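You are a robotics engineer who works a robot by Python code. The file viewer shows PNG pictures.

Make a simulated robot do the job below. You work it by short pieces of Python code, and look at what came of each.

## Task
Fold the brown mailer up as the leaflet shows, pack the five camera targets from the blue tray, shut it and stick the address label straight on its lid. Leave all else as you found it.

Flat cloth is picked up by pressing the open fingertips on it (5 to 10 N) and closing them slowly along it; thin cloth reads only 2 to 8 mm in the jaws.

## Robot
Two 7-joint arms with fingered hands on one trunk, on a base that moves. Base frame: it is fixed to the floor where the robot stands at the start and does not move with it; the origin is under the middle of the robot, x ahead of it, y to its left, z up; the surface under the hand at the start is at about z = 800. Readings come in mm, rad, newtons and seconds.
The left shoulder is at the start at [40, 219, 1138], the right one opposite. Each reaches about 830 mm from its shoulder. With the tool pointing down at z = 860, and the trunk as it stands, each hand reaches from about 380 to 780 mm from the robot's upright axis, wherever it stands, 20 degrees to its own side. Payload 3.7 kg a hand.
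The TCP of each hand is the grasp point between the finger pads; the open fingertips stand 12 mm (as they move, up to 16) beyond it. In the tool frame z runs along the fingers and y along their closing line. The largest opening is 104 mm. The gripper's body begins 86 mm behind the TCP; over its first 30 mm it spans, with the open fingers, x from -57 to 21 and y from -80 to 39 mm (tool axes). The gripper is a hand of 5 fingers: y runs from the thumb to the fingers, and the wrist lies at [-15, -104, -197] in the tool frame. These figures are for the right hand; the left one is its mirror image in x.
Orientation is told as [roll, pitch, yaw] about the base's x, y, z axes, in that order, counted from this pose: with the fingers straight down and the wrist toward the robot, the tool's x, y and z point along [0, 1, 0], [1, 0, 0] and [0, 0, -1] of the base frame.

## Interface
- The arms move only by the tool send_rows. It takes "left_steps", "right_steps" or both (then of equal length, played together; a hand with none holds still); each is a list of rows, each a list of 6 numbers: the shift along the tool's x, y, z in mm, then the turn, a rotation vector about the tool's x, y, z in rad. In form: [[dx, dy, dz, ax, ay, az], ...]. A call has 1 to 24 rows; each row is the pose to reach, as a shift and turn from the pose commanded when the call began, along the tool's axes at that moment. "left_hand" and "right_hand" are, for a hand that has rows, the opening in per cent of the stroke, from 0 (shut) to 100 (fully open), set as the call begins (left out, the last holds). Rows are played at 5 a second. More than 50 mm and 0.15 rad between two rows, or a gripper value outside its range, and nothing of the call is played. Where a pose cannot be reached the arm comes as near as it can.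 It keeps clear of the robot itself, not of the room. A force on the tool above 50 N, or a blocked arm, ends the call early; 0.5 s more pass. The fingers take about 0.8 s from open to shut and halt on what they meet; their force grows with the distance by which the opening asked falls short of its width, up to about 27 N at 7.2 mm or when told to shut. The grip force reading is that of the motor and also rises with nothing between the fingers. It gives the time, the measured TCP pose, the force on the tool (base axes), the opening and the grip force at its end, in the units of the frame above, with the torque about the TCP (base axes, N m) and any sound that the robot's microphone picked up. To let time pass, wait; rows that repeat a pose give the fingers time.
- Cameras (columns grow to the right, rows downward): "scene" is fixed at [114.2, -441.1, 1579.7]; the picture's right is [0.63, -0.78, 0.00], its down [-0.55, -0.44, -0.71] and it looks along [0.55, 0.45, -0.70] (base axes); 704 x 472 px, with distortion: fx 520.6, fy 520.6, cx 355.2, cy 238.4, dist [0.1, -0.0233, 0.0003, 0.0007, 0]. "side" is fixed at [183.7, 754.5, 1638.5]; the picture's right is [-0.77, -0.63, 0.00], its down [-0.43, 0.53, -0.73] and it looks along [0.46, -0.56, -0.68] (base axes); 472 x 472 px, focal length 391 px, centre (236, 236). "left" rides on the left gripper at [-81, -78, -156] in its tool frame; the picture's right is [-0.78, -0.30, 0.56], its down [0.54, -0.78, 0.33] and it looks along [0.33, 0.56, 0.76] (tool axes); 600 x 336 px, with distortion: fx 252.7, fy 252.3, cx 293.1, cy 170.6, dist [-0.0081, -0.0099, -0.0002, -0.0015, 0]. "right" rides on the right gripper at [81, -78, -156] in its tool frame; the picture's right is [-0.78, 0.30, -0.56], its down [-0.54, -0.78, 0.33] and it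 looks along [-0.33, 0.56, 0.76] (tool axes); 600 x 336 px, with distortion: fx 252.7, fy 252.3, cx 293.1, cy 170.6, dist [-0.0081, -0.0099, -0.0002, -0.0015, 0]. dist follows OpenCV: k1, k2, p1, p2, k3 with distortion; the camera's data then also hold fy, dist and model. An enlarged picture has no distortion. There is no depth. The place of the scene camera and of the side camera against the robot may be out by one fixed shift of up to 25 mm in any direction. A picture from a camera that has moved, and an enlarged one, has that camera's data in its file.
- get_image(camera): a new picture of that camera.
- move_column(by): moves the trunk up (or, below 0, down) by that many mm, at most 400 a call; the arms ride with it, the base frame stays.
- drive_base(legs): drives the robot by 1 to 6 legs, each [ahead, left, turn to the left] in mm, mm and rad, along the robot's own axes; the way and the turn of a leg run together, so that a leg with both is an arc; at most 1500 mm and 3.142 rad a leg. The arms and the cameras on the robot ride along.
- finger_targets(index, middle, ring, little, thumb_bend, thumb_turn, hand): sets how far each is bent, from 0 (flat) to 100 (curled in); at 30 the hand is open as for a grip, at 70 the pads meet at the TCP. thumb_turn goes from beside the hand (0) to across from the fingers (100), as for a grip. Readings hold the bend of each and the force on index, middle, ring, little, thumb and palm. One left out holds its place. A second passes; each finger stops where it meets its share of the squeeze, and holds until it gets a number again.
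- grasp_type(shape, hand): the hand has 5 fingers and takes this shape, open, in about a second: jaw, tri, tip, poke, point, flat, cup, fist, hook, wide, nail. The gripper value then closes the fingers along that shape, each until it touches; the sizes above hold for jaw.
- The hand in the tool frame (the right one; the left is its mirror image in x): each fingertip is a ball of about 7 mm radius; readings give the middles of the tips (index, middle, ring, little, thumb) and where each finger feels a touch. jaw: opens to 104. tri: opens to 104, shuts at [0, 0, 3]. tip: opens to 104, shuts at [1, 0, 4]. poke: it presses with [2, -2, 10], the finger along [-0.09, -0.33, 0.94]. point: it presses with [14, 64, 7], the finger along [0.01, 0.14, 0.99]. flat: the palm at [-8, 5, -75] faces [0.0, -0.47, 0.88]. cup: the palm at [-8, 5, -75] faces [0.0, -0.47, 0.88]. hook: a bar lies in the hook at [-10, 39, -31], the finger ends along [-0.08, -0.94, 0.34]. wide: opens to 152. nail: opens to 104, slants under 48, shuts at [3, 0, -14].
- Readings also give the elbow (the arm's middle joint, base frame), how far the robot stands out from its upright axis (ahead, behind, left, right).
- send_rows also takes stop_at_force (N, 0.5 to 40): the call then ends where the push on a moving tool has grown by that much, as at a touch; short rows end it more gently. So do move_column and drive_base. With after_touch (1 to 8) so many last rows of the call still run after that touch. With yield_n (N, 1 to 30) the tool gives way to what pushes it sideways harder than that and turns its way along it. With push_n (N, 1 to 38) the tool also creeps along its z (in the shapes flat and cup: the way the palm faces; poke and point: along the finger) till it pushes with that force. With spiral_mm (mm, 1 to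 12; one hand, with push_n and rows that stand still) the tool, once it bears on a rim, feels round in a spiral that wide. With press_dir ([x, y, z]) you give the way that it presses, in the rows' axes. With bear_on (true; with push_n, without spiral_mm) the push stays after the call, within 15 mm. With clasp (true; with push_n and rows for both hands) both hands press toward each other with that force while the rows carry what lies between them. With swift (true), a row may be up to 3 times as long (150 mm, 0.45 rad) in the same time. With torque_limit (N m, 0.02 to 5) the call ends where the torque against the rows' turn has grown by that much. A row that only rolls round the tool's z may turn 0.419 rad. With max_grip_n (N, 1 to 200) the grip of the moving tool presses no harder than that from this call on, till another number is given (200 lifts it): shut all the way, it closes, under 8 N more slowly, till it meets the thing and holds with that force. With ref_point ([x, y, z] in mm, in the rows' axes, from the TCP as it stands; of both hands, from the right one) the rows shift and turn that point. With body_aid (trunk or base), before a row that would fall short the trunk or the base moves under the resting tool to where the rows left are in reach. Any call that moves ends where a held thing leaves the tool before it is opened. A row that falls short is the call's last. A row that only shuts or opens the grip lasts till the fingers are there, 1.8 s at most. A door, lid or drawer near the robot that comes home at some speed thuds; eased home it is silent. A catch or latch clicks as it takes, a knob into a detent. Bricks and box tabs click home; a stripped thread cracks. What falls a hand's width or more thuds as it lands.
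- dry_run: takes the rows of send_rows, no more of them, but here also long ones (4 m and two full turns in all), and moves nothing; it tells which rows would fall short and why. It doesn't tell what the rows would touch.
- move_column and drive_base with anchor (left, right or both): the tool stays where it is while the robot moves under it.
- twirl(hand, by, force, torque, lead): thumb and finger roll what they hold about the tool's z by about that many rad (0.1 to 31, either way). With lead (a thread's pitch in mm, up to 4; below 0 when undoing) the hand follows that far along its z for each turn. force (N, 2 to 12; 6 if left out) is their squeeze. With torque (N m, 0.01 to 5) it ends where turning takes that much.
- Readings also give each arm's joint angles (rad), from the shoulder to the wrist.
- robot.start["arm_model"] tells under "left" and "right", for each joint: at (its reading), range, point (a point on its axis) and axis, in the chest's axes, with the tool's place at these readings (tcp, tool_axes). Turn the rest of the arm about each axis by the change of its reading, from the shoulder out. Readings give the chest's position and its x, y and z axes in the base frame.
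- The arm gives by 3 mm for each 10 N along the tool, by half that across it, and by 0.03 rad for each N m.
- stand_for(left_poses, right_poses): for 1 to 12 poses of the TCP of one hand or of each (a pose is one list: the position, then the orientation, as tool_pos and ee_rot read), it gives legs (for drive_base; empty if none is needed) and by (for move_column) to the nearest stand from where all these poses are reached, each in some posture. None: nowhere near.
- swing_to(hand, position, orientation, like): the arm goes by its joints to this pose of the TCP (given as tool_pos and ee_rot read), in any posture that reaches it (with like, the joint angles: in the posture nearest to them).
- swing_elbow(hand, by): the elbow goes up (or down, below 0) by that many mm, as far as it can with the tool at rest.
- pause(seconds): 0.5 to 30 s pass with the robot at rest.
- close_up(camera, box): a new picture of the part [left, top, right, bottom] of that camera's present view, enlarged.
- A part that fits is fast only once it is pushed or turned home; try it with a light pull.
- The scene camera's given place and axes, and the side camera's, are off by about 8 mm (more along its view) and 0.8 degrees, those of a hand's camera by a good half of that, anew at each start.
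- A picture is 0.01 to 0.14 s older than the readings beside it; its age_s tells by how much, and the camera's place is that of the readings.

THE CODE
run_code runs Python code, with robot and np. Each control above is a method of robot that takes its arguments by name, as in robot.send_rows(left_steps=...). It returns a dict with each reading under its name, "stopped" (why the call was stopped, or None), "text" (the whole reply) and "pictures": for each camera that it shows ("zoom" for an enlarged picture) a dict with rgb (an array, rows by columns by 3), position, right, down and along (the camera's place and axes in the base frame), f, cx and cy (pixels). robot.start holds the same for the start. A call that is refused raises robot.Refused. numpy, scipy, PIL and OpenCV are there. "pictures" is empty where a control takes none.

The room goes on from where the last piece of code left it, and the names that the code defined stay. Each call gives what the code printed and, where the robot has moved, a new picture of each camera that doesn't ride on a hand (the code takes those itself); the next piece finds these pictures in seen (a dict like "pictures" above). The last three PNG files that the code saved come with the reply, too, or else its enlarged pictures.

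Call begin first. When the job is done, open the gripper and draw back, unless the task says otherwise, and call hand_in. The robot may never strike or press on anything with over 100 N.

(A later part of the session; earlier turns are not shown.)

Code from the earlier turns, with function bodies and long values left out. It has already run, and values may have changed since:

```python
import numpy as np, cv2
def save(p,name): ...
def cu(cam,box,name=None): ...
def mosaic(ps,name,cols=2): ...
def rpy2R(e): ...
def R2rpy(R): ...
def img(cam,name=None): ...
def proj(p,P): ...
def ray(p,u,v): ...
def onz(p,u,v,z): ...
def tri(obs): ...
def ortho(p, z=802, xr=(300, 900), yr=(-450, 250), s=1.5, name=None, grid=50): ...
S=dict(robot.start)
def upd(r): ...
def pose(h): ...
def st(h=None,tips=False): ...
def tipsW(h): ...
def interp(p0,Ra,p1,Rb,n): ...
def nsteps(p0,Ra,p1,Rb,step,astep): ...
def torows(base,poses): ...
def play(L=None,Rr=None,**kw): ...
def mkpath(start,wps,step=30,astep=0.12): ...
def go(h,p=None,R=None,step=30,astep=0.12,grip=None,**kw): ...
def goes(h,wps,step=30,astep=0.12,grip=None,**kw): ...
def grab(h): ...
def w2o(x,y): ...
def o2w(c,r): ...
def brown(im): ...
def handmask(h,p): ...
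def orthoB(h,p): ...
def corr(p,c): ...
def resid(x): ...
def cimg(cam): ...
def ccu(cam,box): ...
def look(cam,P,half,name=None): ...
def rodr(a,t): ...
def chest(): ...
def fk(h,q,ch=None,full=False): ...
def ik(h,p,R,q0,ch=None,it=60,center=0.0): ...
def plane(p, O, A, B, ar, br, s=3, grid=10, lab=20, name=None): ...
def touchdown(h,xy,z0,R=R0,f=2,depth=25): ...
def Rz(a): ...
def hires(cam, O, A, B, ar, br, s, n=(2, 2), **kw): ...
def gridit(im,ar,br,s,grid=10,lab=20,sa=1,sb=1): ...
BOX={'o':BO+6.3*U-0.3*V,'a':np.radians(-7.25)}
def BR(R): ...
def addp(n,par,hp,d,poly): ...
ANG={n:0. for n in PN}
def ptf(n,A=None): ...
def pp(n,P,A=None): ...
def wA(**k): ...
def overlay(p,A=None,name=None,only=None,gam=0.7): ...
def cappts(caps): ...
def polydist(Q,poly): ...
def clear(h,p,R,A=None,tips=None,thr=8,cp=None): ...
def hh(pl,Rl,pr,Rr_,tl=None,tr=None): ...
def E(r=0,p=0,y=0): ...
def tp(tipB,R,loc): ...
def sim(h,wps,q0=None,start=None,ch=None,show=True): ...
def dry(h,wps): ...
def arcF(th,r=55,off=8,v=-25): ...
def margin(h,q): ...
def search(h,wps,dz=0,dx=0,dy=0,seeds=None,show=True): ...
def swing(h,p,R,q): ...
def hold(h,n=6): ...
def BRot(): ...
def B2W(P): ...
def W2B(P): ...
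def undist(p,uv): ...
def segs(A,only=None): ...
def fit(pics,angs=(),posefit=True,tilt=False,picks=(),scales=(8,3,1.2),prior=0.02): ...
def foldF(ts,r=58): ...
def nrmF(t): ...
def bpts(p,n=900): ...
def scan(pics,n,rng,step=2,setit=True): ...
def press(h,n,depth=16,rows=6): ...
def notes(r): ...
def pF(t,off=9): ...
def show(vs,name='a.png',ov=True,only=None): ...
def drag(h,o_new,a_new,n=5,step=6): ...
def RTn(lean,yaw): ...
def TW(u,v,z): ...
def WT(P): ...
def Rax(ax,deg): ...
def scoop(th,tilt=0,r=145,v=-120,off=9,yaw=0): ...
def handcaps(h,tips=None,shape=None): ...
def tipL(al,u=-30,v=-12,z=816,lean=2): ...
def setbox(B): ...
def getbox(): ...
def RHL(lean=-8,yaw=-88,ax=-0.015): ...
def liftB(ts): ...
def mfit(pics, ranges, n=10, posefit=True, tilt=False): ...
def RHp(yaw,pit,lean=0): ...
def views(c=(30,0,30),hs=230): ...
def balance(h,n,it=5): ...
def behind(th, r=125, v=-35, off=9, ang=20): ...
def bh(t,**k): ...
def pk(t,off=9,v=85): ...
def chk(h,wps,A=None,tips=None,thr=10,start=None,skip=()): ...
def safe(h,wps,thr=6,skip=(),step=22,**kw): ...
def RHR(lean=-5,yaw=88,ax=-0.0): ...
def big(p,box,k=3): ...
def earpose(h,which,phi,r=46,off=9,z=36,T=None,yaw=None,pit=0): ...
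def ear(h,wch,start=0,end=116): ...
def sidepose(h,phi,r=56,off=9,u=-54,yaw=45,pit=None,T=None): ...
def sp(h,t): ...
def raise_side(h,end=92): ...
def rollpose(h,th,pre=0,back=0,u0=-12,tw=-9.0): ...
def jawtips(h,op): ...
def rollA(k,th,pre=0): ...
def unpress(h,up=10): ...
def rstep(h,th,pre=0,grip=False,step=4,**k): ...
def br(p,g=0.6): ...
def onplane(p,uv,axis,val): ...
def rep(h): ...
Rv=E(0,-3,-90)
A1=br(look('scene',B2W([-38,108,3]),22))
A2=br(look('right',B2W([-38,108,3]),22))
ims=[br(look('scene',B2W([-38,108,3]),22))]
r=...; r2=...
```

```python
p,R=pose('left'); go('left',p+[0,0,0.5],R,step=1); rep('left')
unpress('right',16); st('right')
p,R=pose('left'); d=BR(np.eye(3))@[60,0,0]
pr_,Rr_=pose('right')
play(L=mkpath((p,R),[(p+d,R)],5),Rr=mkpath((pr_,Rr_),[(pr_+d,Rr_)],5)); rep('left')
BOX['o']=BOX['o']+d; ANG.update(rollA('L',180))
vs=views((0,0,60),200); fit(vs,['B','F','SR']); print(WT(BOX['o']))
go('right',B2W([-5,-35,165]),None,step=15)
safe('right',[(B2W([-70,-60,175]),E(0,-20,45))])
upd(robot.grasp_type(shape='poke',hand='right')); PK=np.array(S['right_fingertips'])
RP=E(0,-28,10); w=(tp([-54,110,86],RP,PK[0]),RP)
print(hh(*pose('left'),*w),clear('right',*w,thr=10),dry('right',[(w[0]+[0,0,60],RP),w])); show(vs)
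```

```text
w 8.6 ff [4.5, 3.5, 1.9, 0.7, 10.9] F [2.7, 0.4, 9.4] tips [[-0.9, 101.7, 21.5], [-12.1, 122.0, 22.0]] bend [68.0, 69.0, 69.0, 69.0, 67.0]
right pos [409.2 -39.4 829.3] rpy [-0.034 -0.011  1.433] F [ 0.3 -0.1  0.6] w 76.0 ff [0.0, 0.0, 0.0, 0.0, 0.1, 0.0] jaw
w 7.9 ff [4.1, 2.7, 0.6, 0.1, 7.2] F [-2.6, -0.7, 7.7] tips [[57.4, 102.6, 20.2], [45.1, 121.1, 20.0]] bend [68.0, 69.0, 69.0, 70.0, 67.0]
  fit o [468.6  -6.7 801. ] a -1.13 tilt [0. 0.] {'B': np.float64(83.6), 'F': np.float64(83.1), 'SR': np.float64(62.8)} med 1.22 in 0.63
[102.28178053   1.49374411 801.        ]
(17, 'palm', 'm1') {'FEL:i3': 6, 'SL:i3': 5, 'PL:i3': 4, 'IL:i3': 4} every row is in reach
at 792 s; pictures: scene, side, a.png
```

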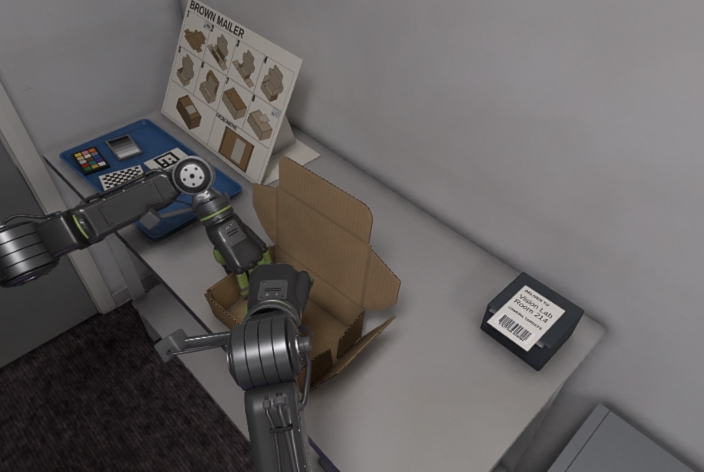

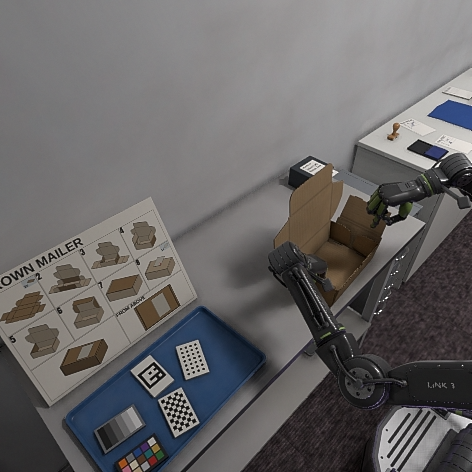

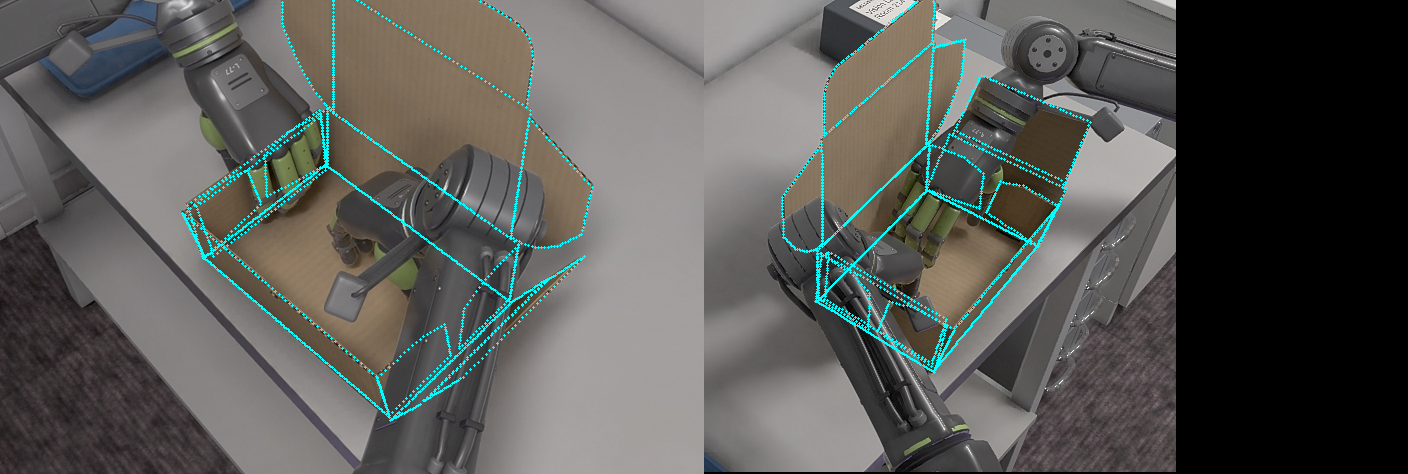

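```python
c=chk('right',[(w[0]+[0,0,60],RP),(w[0]+[0,0,6],RP)]); print(c)
goes('right',[(w[0]+[0,0,60],RP),(w[0]+[0,0,6],RP)],step=15); go('right',w[0]+[0,0,6],RP); print(W2B(tipsW('right')[0]).round(1)); rep('left')
r=go('right',w[0]-[0,0,10],RP,step=1.5,stop_at_force=2); print(W2B(tipsW('right')[0]).round(1),S.get('right_touch'))
ims=[br(look('left',B2W([-55,110,75]),30))]
for n in (6,11):
    r=upd(robot.send_rows(right_steps=[[0]*6]*7,push_n=n,press_dir=[float(x) for x in pose('right')[1].T@[0,0,-1]])); print(n,notes(r),W2B(tipsW('right')[0]).round(1),S['right_wrist_force'],S['right_finger forces'][0]); rep('left')
ims+=[br(look('left',B2W([-55,110,75]),30)),br(look('right',B2W([-45,110,50]),50)),br(look('scene',B2W([-38,108,3]),30))]
mosaic(ims,'a.png')
```

```text
{'PL': 10, 'IL': 10, 'hands': 20}
[-59.7 110.1  89.5]
w 8.0 ff [4.6, 2.8, 0.2, 0.0, 7.4] F [-1.7, -0.8, 5.3] tips [[3.2, 103.0, 18.7], [-6.7, 122.9, 18.8]] bend [67.0, 69.0, 68.0, 70.0, 67.0]
  STOPPED stopped in row 7 (right hand): the force on the tool changed by as much as was asked; the commanded pose now lies on the row's line, as far along as the tool got
[-58.9 111.   83.5] [[2.8, -1.9, 7.8], None, None, None, None]
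6  [-59.8 109.4  83.5] [-1.3, -0.4, 6.1] 5.9
w 6.9 ff [3.1, 2.1, 0.2, 0.1, 4.7] F [1.4, -0.7, 3.2] tips [[3.3, 103.0, 19.3], [-6.2, 123.4, 17.2]] bend [67.0, 69.0, 68.0, 70.0, 68.0]
11  [-57.8 108.8  83.3] [-0.3, -1.9, 12.6] 12.2
w 6.5 ff [3.3, 1.9, 0.1, 0.0, 5.6] F [1.2, 0.0, 1.6] tips [[3.2, 103.3, 17.2], [-6.2, 123.5, 17.0]] bend [67.0, 68.0, 68.0, 70.0, 68.0]
at 802 s; pictures: scene, side, a.png
```

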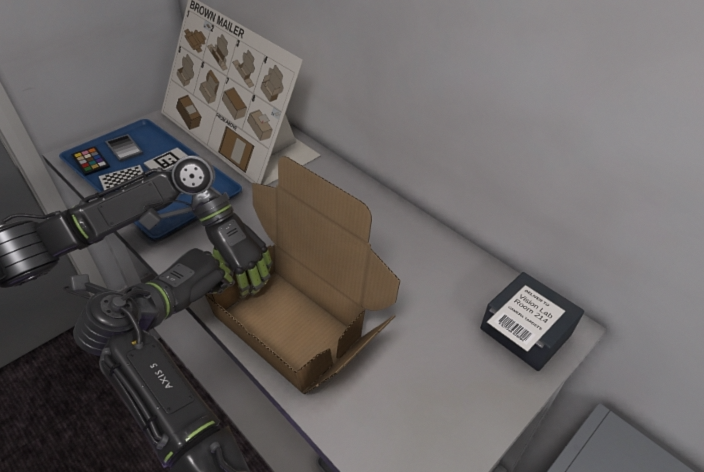

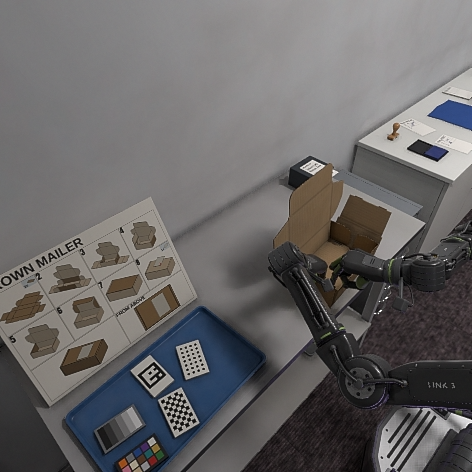

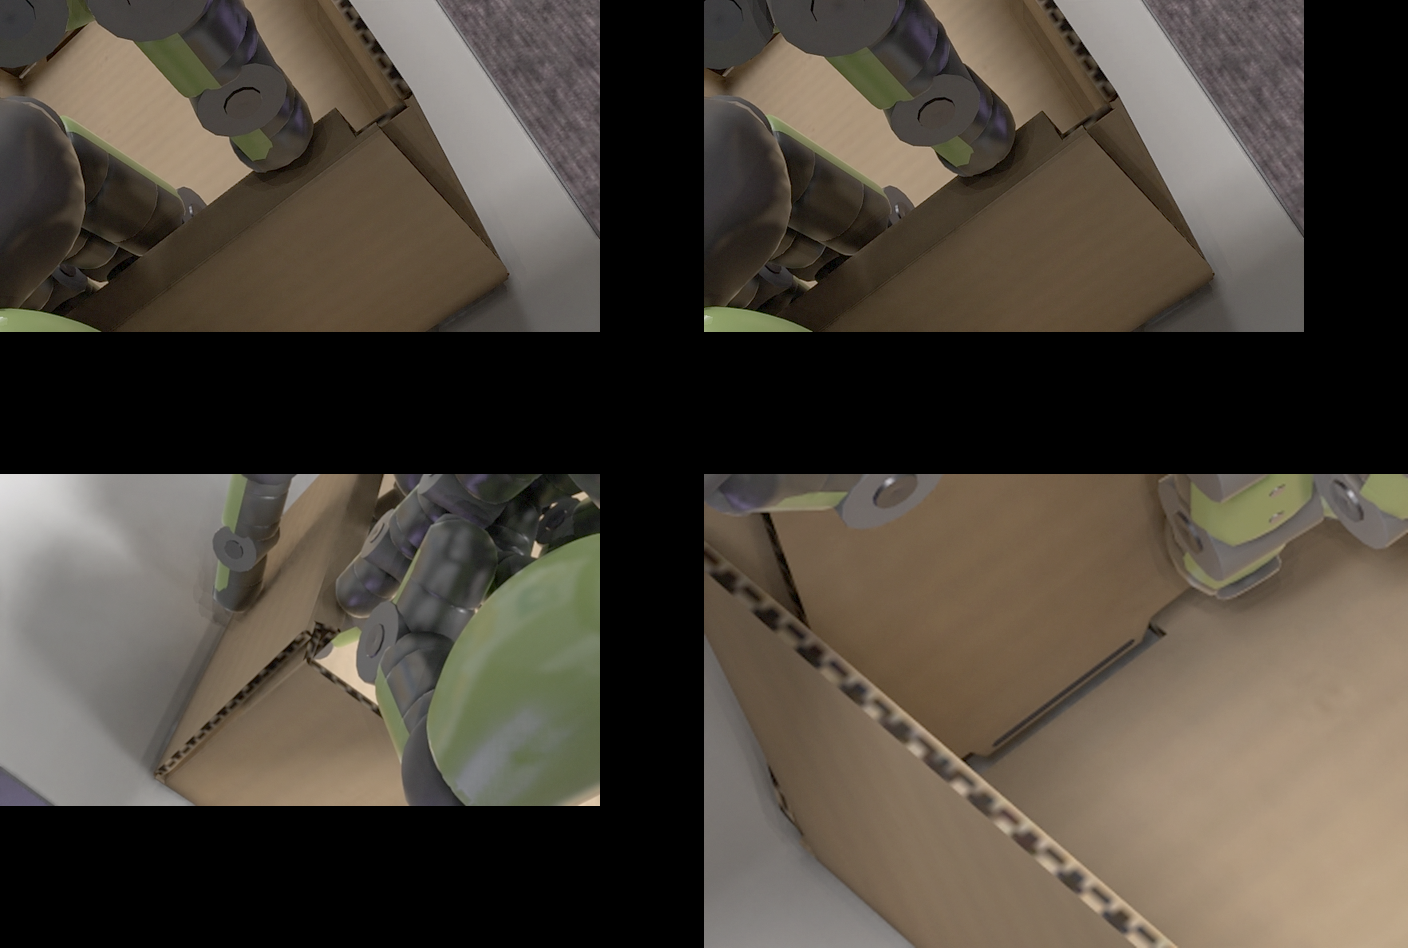

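```python
q=look('right',B2W([-70,111,72]),12); q2=look('scene',B2W([-38,108,2]),17)
im=plane(q,B2W([-70,0,0]),-BRot()[:,1],[0,0,-1],(-124,-98),(-86,-62),s=18,grid=2,lab=4)
mosaic([br(q,0.5),br(q2),im],'a.png')
```

```text
at 802 s; pictures: a.png
```

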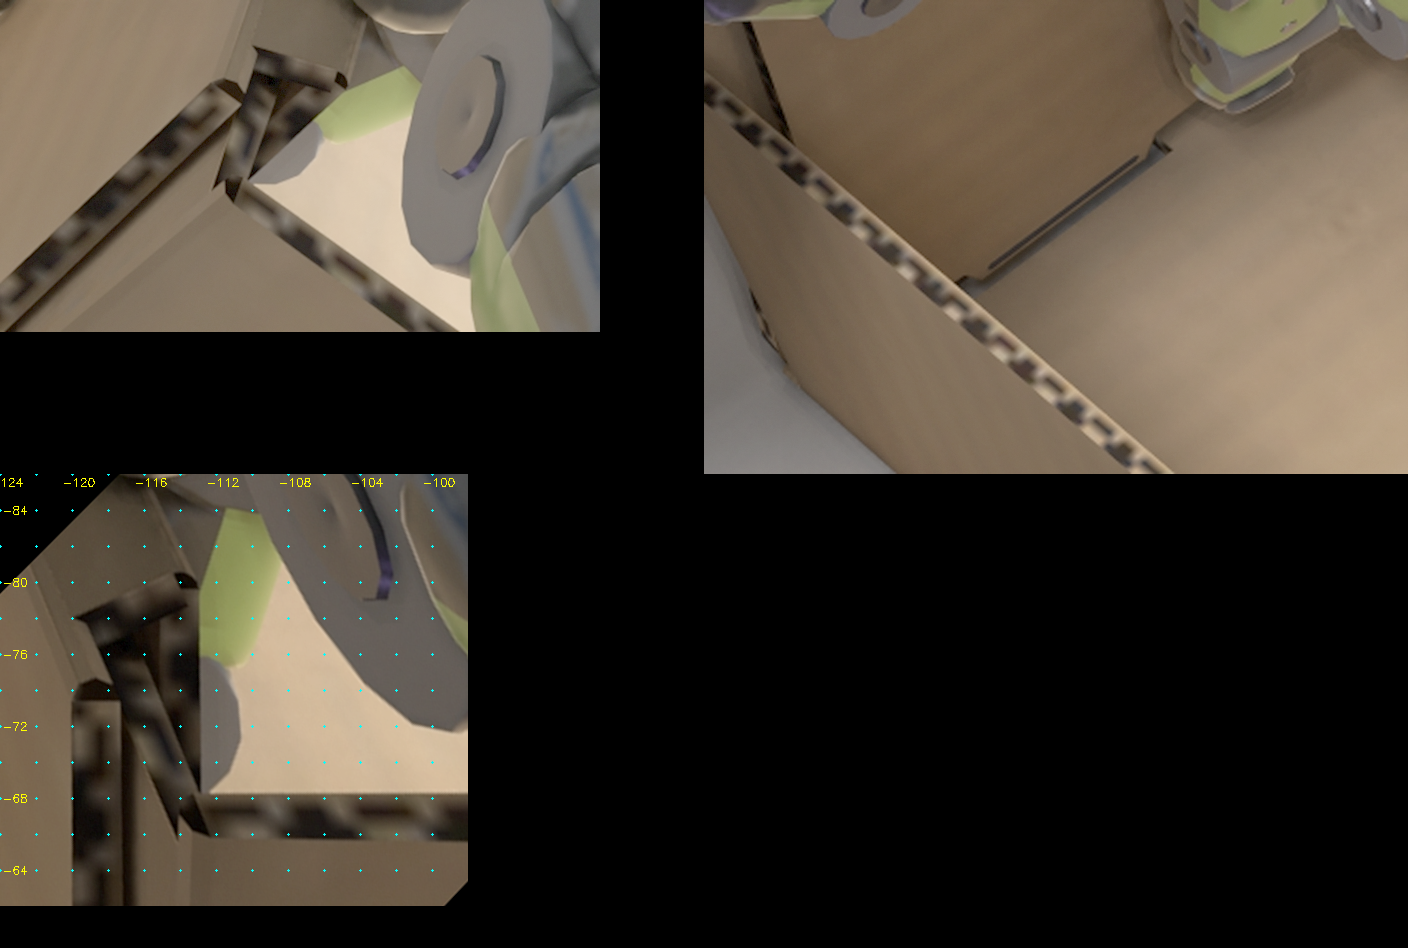

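```python
def prof(cam='right',s=1):
    q=look(cam,B2W([-70,s*111,72]),12)
    return plane(q,B2W([-70,0,0]),-BRot()[:,1],[0,0,-1],(-126,-102) if s>0 else (102,126),(-86,-64),s=14,grid=2,lab=4)
def tabview(u=-38,s=1,cam='scene'):
    q=br(look(cam,B2W([u,s*108,2]),17)); q['rgb']=cv2.resize(q['rgb'],(458,308)); return q
ims=[]
for n in (18,24,30):
    r=upd(robot.send_rows(right_steps=[[0]*6]*7,push_n=n,press_dir=[float(x) for x in pose('right')[1].T@[0,0,-1]])); print(n,notes(r),W2B(tipsW('right')[0]).round(1),S['right_wrist_force'],S['right_finger forces'][0],S['right_bend'][0]); rep('left')
    ims+=[prof(),tabview()]
    if 'click' in r['text'] or W2B(tipsW('right')[0])[2]<78: break
mosaic(ims,'a.png')
```

```text
18 heard: click, click [-60.5 114.   81.5] [3.8, -0.5, 17.8] 17.7 71.0
w 6.4 ff [3.6, 2.3, 0.0, 0.0, 5.7] F [0.1, -0.2, -0.5] tips [[2.9, 103.3, 16.8], [-6.7, 124.5, 16.4]] bend [68.0, 68.0, 67.0, 70.0, 67.0]
at 804 s; pictures: scene, side, a.png
```

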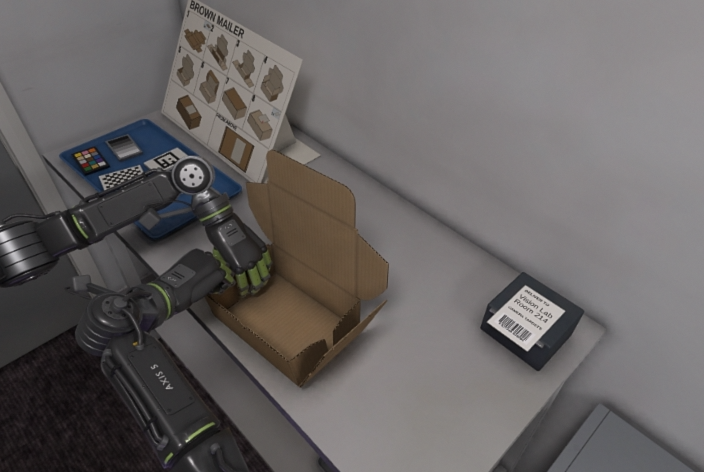

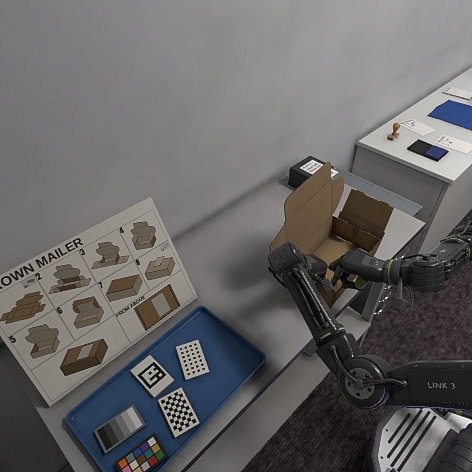

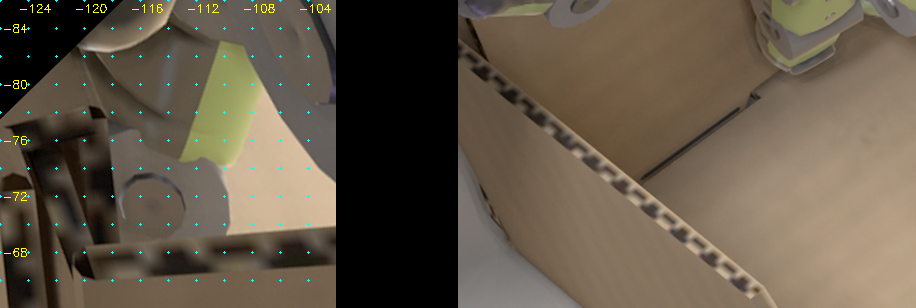

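```python
p,R=pose('right'); r=go('right',p+[0,0,12],R,step=3); r=go('right',p+[0,0,40],R,step=10)
r=go('left',grip=30); r=upd(robot.pause(seconds=0.8)); print(notes(r)); rep('left')
safe('right',[(B2W([-110,-40,175]),E(0,-20,45))],thr=3)
go('left',pose('left')[0]+[0,0,110],None,step=15); go('left',pose('left')[0]+BR(np.eye(3))@[-20,110,10],None,step=20)
vs=views((0,0,60),200); fit(vs,['B','F','SR']); fit(vs,['B','F','SL'],scales=(2,1.2)); print(WT(BOX['o']))
mosaic([overlay(vs[0]),br(look('scene',B2W([0,105,25]),70))],'a.png')
```

```text
w 30.1 ff [0.0, 0.1, 0.0, 0.1, 0.1] F [-0.2, 0.3, 1.2] tips [[1.2, 89.2, 18.9], [-6.5, 136.0, 15.9]] bend [58.0, 59.0, 58.0, 58.0, 58.0]
  fit o [468.6  -5.2 801. ] a -1.9 tilt [0. 0.] {'B': np.float64(84.2), 'F': np.float64(84.3), 'SR': np.float64(63.4)} med 1.28 in 0.68
  fit o [468.5  -5.6 801. ] a -1.9 tilt [0. 0.] {'B': np.float64(84.3), 'F': np.float64(84.3), 'SL': np.float64(88.3)} med 1.18 in 0.67
[102.08628701   2.62105773 801.        ]
at 816 s; pictures: scene, side, a.png
```

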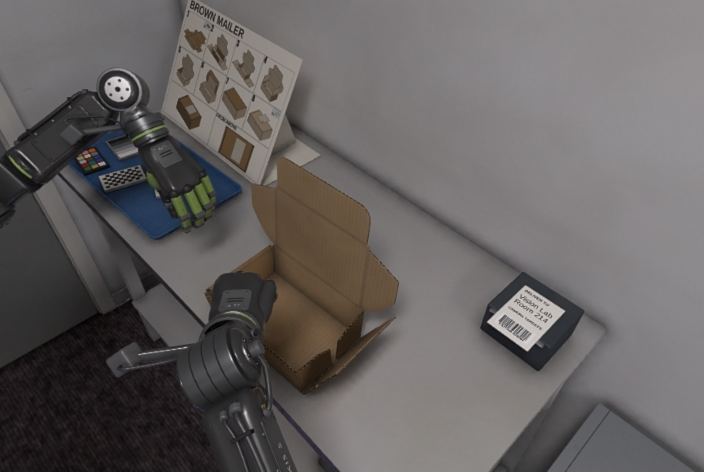

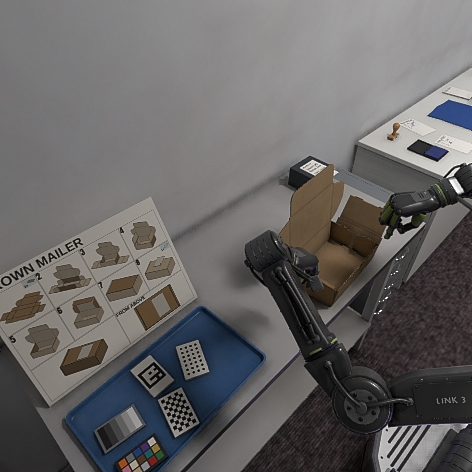

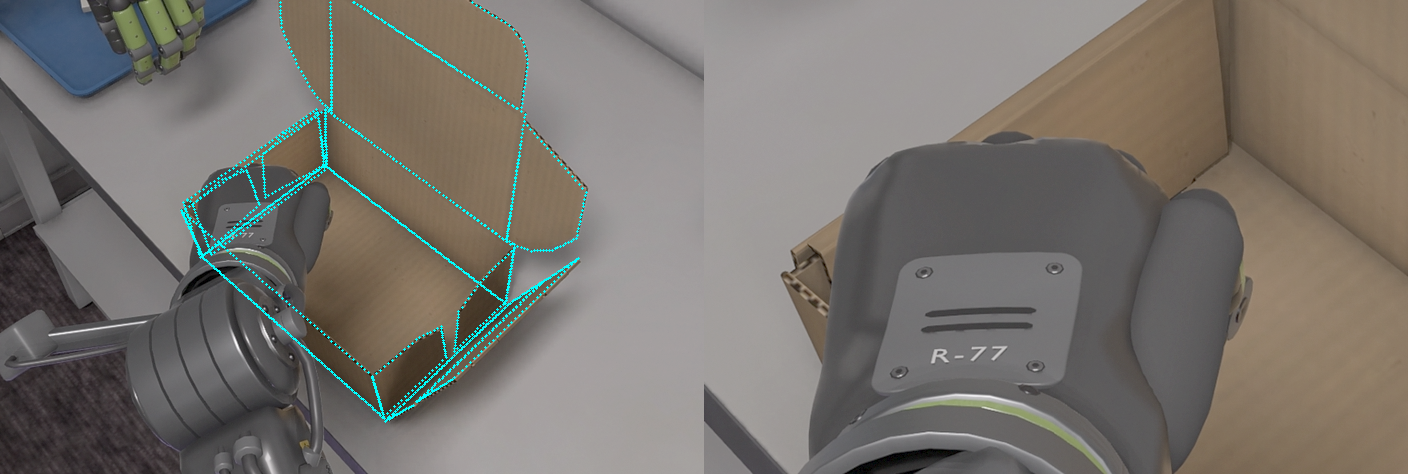

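```python
ANG.update(SL=89,PL=88,IL=93,FEL=90,BEL=90)
def rollpose(h,th,pre=0,back=0,u0=-12,tw=-8.0):
    s=1 if h=='left' else -1; t=np.radians(th); d=np.array([np.sin(t),np.cos(t)]); n=np.array([-np.cos(t),np.sin(t)])
    if th<=90: Fp=np.array([0,74.])+np.interp(th,[0,90],[60,54.5])*d+(8.5+back)*n
    else: Fp=np.array([6.0,75.])+np.interp(th,[90,180],[48.5,47])*d+(8.0+back)*n
    if pre: a=np.radians(pre); Fp=np.array([[np.cos(a),-np.sin(a)],[np.sin(a),np.cos(a)]])@Fp
    Tp=np.array([tw,np.interp(th,[90,180],[33,27])]); e=(Fp-Tp) if th>90 else np.array([54.5,82.5])-Tp
    g=np.linalg.norm(e)/2; pit=-np.arctan2(e[1],e[0]); y=e/np.linalg.norm(e); z=np.array([y[1],-y[0]])
    c=Fp-g*y-3.3*z; R=E(0,np.degrees(pit),-s*90)
    return B2W([u0,s*(114.8-c[0]),c[1]]),R,float((g-7.3)/0.52)
safe('right',[(B2W([-110,-170,185]),E(0,-20,60)),(B2W([-70,-300,150]),E(0,-35,80))])
upd(robot.grasp_type(shape='jaw',hand='right'))
upd(robot.drive_base(legs=[[45,0,0]],anchor='both')); print(S['robot x, y, heading'],S['stopped'])
go('left',grip=72,max_grip_n=25); upd(robot.pause(seconds=0.5))
safe('left',[(B2W([-8,40,125]),RHL(-2,ax=0)),(B2W([-8,38,22]),RHL(-2,ax=0))],skip=('base','table'),thr=4,step=18)
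press('left',10); balance('left',10); upd(robot.send_rows(left_steps=[[0]*6]*5,push_n=20)); st('left')
vs=views((0,0,60),200); fit(vs,['SR'],scales=(2,1.2))
ws=[]
for th,pre in [(0,27),(0,0),(60,0),(90,0),(120,0),(150,0),(180,0)]:
    p,R,op=rollpose('right',th,pre); ws.append((p,R)); T=jawtips('right',op)
    print(th,pre,round(op),{k:v for k,v in clear('right',p,R,rollA('R',th,pre),T,thr=4).items()},hh(*pose('left'),p,R,None,T)[0],{k:v for k,v in clear('left',*pose('left'),rollA('R',th,pre),thr=10).items() if k[:2]=='IR'})
print(dry('right',ws))
```

```text
[-55.7, 9.1, -0.122] None
  STOPPED stopped in row 7 (left hand): the force on the tool changed by as much as was asked; the commanded pose now lies on the row's line, as far along as the tool got

left pos [460.3  32.9 814.7] rpy [ 0.039 -0.008 -1.568] F [-0.3  1.5 10.9] w 77.3 ff [1.0, 4.5, 0.1, 0.1, 4.9, 0.0] jaw
  balanced [1.0, 4.5, 0.1, 0.1, 4.9, 0.0] [-0.3, 1.5, 10.9]
left pos [460.8  30.5 814.5] rpy [ 0.039 -0.008 -1.57 ] F [-1.4  2.1 19.3] w 69.4 ff [9.0, 0.9, 0.0, 0.1, 10.1, 0.0] jaw
  fit o [468.7  -5.4 801. ] a -1.68 tilt [0. 0.] {'SR': np.float64(63.0)} med 1.19 in 0.65
0 27 63 {'IR:i2': -3, 'IR:i3': -2, 'IR:l3': 3, 'IR:m2': -7, 'IR:m3': -6, 'IR:r2': -6, 'IR:r3': -5} 161 {}
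0 0 63 {'IR:i2': 3, 'IR:i3': 0, 'IR:m2': -1, 'IR:m3': 0, 'IR:r2': 2, 'IR:r3': 2} 114 {}
60 0 63 {'IR:i3': 0, 'IR:m3': 0, 'IR:r3': 4} 56 {}
90 0 63 {'FER:t3': 0, 'SR:t3': 0, 'IR:i3': 0, 'IR:m3': 0, 'IR:r3': 3} 36 {}
120 0 49 {'FER:t3': 0, 'SR:t3': 0, 'IR:i3': 0, 'IR:m3': 0, 'IR:r3': 3} 29 {}
150 0 30 {'FER:t3': 0, 'SR:t3': 0, 'IR:i3': 0, 'IR:m3': 0, 'IR:r3': 2} 33 {}
180 0 7 {'FER:t3': -1, 'SR:t3': 0, 'IR:i3': 0, 'IR:l3': 0, 'IR:m3': 0, 'IR:r3': 0} 47 {}
every row is in reach
at 833 s; pictures: scene, side, a.png
```

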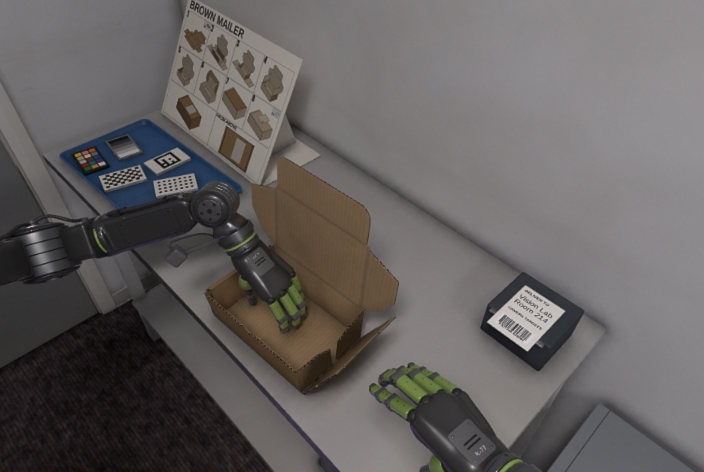

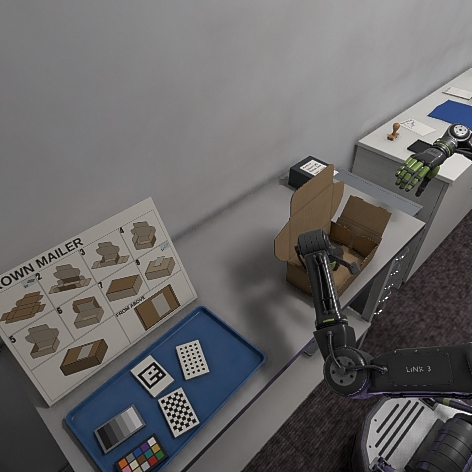

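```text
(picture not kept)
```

```python
p,R,op=rollpose('right',0,27,back=45)
go('right',grip=op,max_grip_n=25); upd(robot.pause(seconds=0.5))
safe('right',[(p,R),rollpose('right',0,27,back=18)[:2]],step=10,thr=3)
def rstep(h,th,pre=0,grip=False,step=4,**k):
    p,R,op=rollpose(h,th,pre,**k); o='left' if h=='right' else 'right'
    r=go(h,p,R,step=step,astep=0.04,grip=op if grip else None)
    print(th,pre,'ff',S[h+'_finger forces'][:5],'F',S[h+'_wrist_force'],'w',S[h+'_grip_width'],'thumb',W2B(tipsW(h)[4]).round(1)[1:],'hold',round(sum(S[o+'_finger forces']),1)); return sum(S[h+'_finger forces'][:4])
for pre in (27,15,3): rstep('right',0,pre)
ok=True
for th in (10,20,32,45,58,70,80,90):
    if rstep('right',th)>6: ok=False; break
if ok:
    for th in (101,112,122,131):
        if rstep('right',th,grip=True,step=3)>5.5: break
ANG.update(rollA('R',th))
mosaic([br(look('right',B2W([-60,-105,65]),40)),overlay(look('side',B2W([0,-70,50]),110),only=['SR','PR','IR']),overlay(look('scene',B2W([0,-70,50]),110),only=['SR','PR','IR'])],'a.png')
```

```text
0 27 ff [0.0, 0.2, 0.0, 0.0, 0.1] F [0.3, -0.8, 0.2] w 65.4 thumb [-246.8   66.3] hold 20.4
0 15 ff [0.0, 0.3, 0.1, 0.1, 0.0] F [0.8, -0.9, -0.7] w 65.3 thumb [-220.9   78.4] hold 20.5
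0 3 ff [0.0, 0.4, 0.0, 0.0, 0.0] F [0.0, -1.1, -1.1] w 65.7 thumb [-194.6   83.7] hold 20.1
10 0 ff [0.6, 0.2, 0.0, 0.0, 0.0] F [0.5, 0.2, 0.0] w 65.0 thumb [-176.3   84.4] hold 20.5
20 0 ff [1.7, 0.0, 0.0, 0.0, 0.1] F [-0.8, -1.9, -0.1] w 65.6 thumb [-166.    81.8] hold 20.0
32 0 ff [1.8, 0.0, 0.0, 0.0, 0.1] F [0.2, -2.0, 1.4] w 66.5 thumb [-156.6   78.6] hold 20.3
45 0 ff [0.1, 2.3, 0.0, 0.1, 0.0] F [0.0, -1.6, 1.6] w 64.4 thumb [-145.    71.8] hold 20.5
58 0 ff [0.0, 1.7, 0.1, 0.1, 0.1] F [1.1, -1.8, 1.4] w 64.9 thumb [-133.4   61.2] hold 20.3
70 0 ff [0.0, 1.9, 0.0, 0.1, 0.0] F [0.7, -1.1, 1.5] w 65.3 thumb [-128.7   50.8] hold 20.3
80 0 ff [0.0, 1.5, 0.1, 0.1, 0.3] F [-0.1, 0.3, 1.7] w 64.7 thumb [-125.2   43.9] hold 20.4
90 0 ff [0.4, 1.5, 0.1, 0.0, 0.8] F [0.3, -0.5, 2.5] w 64.8 thumb [-125.    32.3] hold 20.2
101 0 ff [1.4, 0.2, 0.3, 0.0, 4.3] F [-1.3, -3.0, 1.1] w 58.7 thumb [-123.4   31.2] hold 20.3
112 0 ff [1.7, 0.1, 0.3, 0.1, 4.0] F [1.1, -3.9, 2.3] w 55.5 thumb [-121.4   32.3] hold 20.1
122 0 ff [1.9, 0.3, 0.4, 0.0, 5.0] F [-0.8, -3.2, 3.2] w 49.2 thumb [-123.5   31.5] hold 19.8
131 0 ff [2.3, 0.6, 0.0, 0.1, 5.0] F [-0.3, -2.5, 4.8] w 44.3 thumb [-123.2   32.2] hold 20.0
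at 856 s; pictures: scene, side, a.png
```

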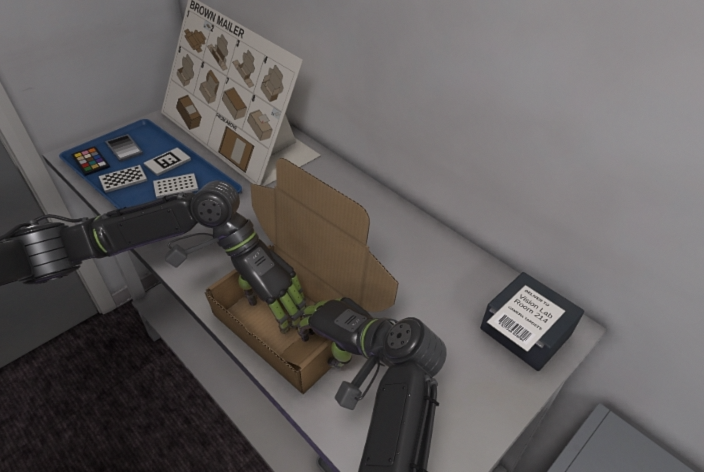

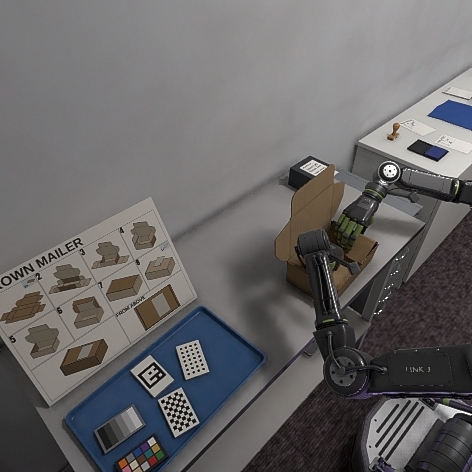

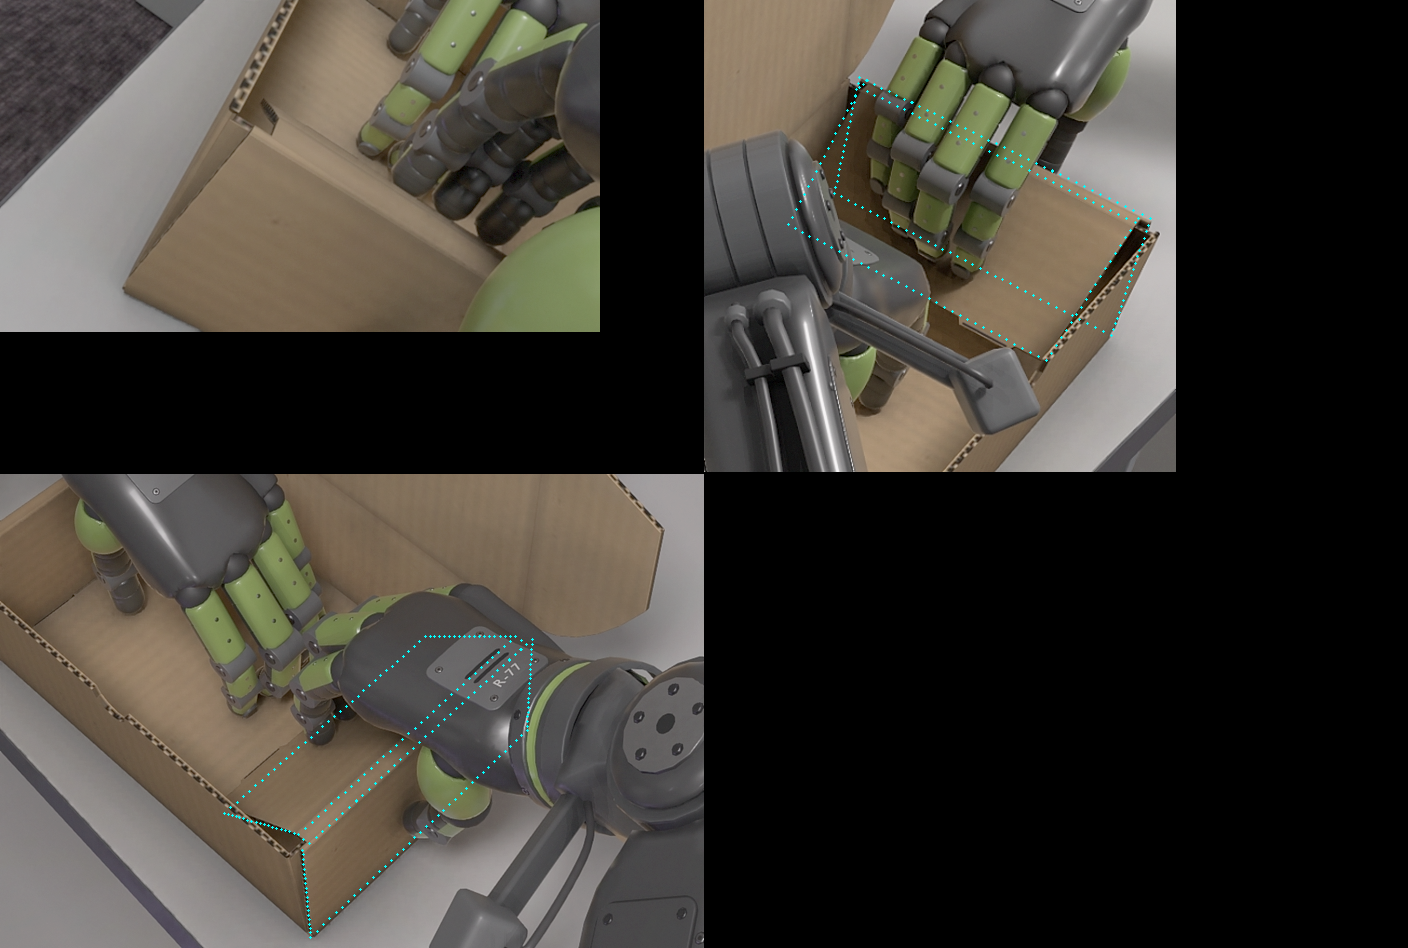

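```python
for th in (140,148,155,162,168,174,179):
    f=rstep('right',th,grip=True,step=2.5); r=upd(robot.pause(seconds=0.5)); print('      ',notes(r),S['right_finger forces'],W2B(tipsW('right')[1]).round(1))
    if max(f,sum(S['right_finger forces'][:4]))>8: break
ANG.update(rollA('R',th))
mosaic([br(look('left',B2W([-38,-100,10]),40)),br(look('side',B2W([-35,-100,35]),55))],'a.png')
```

```text
140 0 ff [2.1, 0.4, 0.0, 0.1, 4.8] F [1.3, -3.3, 4.4] w 40.5 thumb [-123.4   30. ] hold 20.4
        [1.7, 0.3, 0.0, 0.0, 6.5, 0.0] [ -0.3 -76.3  41.7]
148 0 ff [2.0, 0.1, 0.0, 0.1, 9.7] F [0.9, -7.9, 1.5] w 31.9 thumb [-123.5   29.8] hold 20.0
        [0.9, 0.0, 0.5, 0.1, 4.8, 0.1] [ -1.1 -76.3  39.9]
155 0 ff [4.2, 0.7, 0.2, 0.1, 13.3] F [-0.5, -7.9, 2.6] w 23.3 thumb [-121.8   30. ] hold 20.4
        [0.9, 0.0, 0.4, 0.0, 3.7, 0.0] [ -1.7 -82.   33.9]
162 0 ff [5.3, 1.6, 0.8, 0.0, 11.7] F [0.7, -3.3, 2.2] w 21.5 thumb [-120.8   30.7] hold 20.4
        [1.2, 0.1, 0.3, 0.0, 3.1, 0.0] [ -2.  -85.8  32.7]
168 0 ff [8.7, 3.5, 1.5, 0.0, 14.4] F [-2.8, -1.4, 3.1] w 18.7 thumb [-122.6   30.5] hold 19.9
        [3.9, 1.3, 0.8, 0.0, 5.9, 0.1] [ -1.4 -90.2  30.8]
at 863 s; pictures: scene, side, a.png
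```

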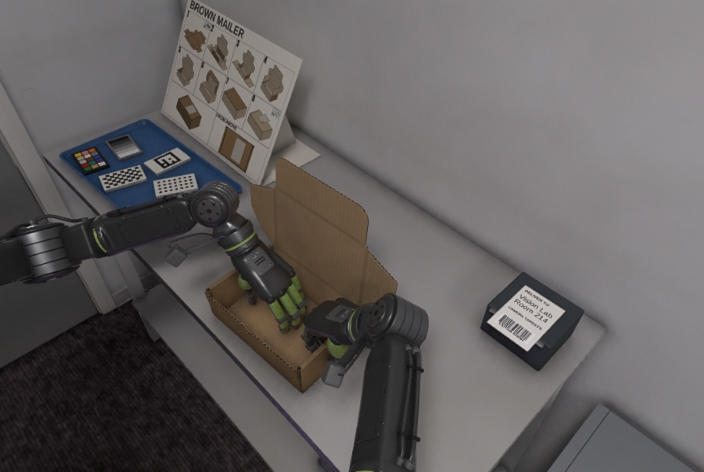

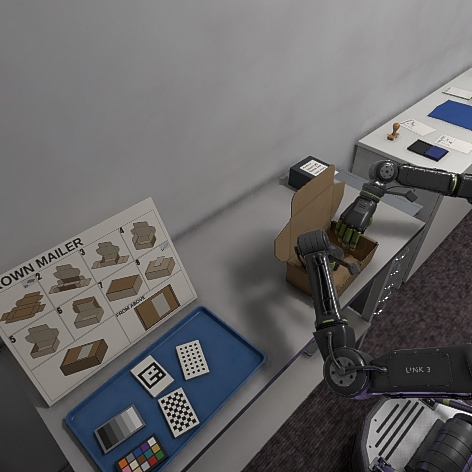

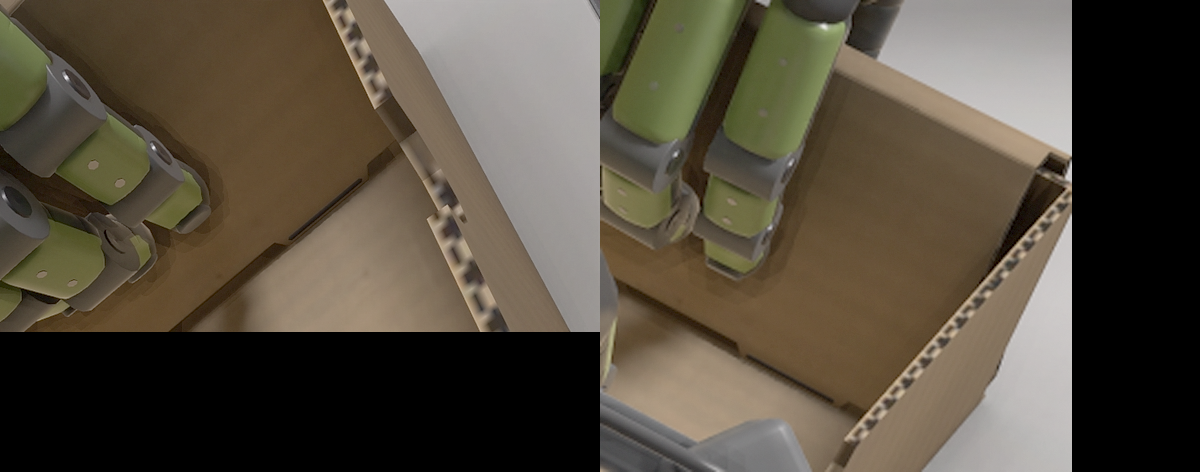

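```python
Rv=E(0,-2,90)
for op,v in [(14,-107.5),(11,-109),(8,-110.5),(5,-112)]:
    r=go('right',B2W([-12,v,31]),Rv,step=0.6,astep=0.01,grip=op); a=S['right_finger forces'][:5]; r2=upd(robot.pause(seconds=0.8)); print(op,a,notes(r2),end=' '); rep('right')
    if sum(S['right_finger forces'][:4])>13 or 'click' in r['text']+r2['text']: break
mosaic([br(look('left',B2W([-38,-105,5]),25)),br(look('side',B2W([-35,-105,35]),55))],'a.png')
```

```text
14 [8.2, 3.4, 1.3, 0.0, 11.2]  w 18.3 ff [8.3, 3.8, 1.3, 0.0, 11.8] F [-3.1, 0.6, 6.4] tips [[-1.8, -91.1, 30.8], [-12.2, -123.4, 29.0]] bend [65.0, 64.0, 64.0, 67.0, 63.0]
at 865 s; pictures: scene, side, a.png
```

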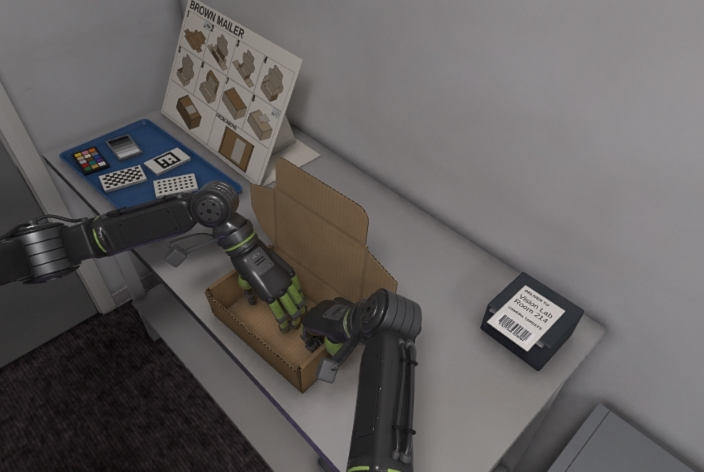

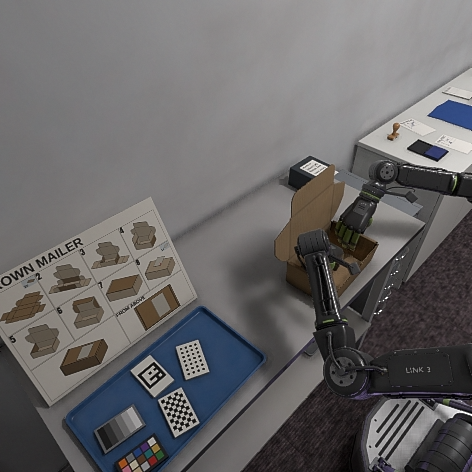

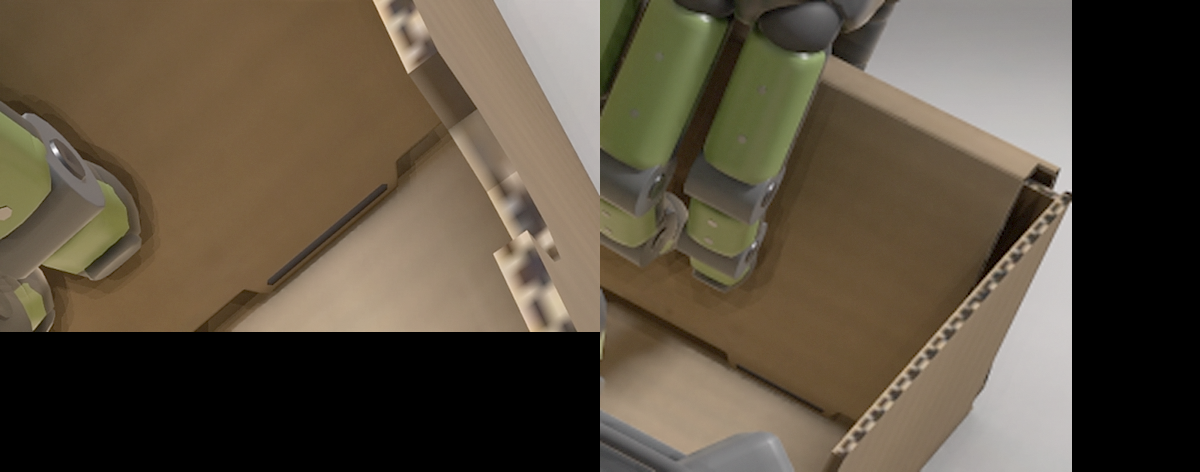

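```python
go('right',B2W([-12,-101,31]),Rv,step=1.5,grip=32); upd(robot.pause(seconds=0.6)); rep('right')
go('right',B2W([-12,-101,24]),Rv,step=3); 
for op,v in [(26,-103),(21,-105.3),(17,-107.3),(13.5,-109),(10,-110.5),(6.5,-112)]:
    r=go('right',B2W([-12,v,24]),Rv,step=0.6,astep=0.01,grip=op); r2=upd(robot.pause(seconds=0.6)); print(op,notes(r2),end=' '); rep('right')
    if sum(S['right_finger forces'][:4])>11 or 'click' in r['text']+r2['text']: break
mosaic([br(look('left',B2W([-38,-105,5]),25)),br(look('side',B2W([-35,-105,35]),55))],'a.png')
```

```text
w 33.4 ff [0.9, 0.3, 0.0, 0.0, 0.0] F [0.6, 1.4, -1.2] tips [[0.4, -78.3, 23.6], [-10.5, -127.7, 24.0]] bend [57.0, 57.0, 58.0, 58.0, 57.0]
26  w 26.4 ff [0.3, 0.0, 0.5, 0.0, 0.9] F [-0.7, -0.7, 0.5] tips [[-0.7, -80.9, 19.6], [-10.9, -122.6, 18.5]] bend [60.0, 60.0, 62.0, 64.0, 61.0]
21  w 23.0 ff [3.2, 1.5, 1.5, 0.0, 5.7] F [0.4, 0.0, 0.1] tips [[-2.1, -88.3, 21.7], [-12.3, -122.5, 20.4]] bend [63.0, 62.0, 63.0, 65.0, 62.0]
17  w 17.5 ff [1.1, 0.5, 0.7, 0.1, 2.1] F [-0.5, 0.6, 1.1] tips [[-2.5, -91.8, 19.8], [-14.1, -124.6, 19.8]] bend [63.0, 63.0, 64.0, 67.0, 64.0]
13.5  w 16.5 ff [1.7, 0.4, 0.8, 0.1, 5.0] F [-2.2, -1.7, 0.6] tips [[-1.0, -94.9, 21.5], [-13.4, -123.3, 21.7]] bend [66.0, 65.0, 66.0, 68.0, 64.0]
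10  w 13.1 ff [1.6, 0.4, 0.5, 0.2, 4.5] F [-1.3, -1.6, -0.4] tips [[0.4, -98.2, 20.5], [-10.2, -121.7, 21.1]] bend [68.0, 67.0, 67.0, 69.0, 65.0]
6.5  w 8.8 ff [1.5, 1.2, 0.1, 0.1, 4.2] F [0.2, -1.3, 0.3] tips [[-1.3, -101.5, 21.6], [-10.8, -122.3, 21.3]] bend [69.0, 68.0, 67.0, 69.0, 67.0]
at 881 s; pictures: scene, side, a.png
```

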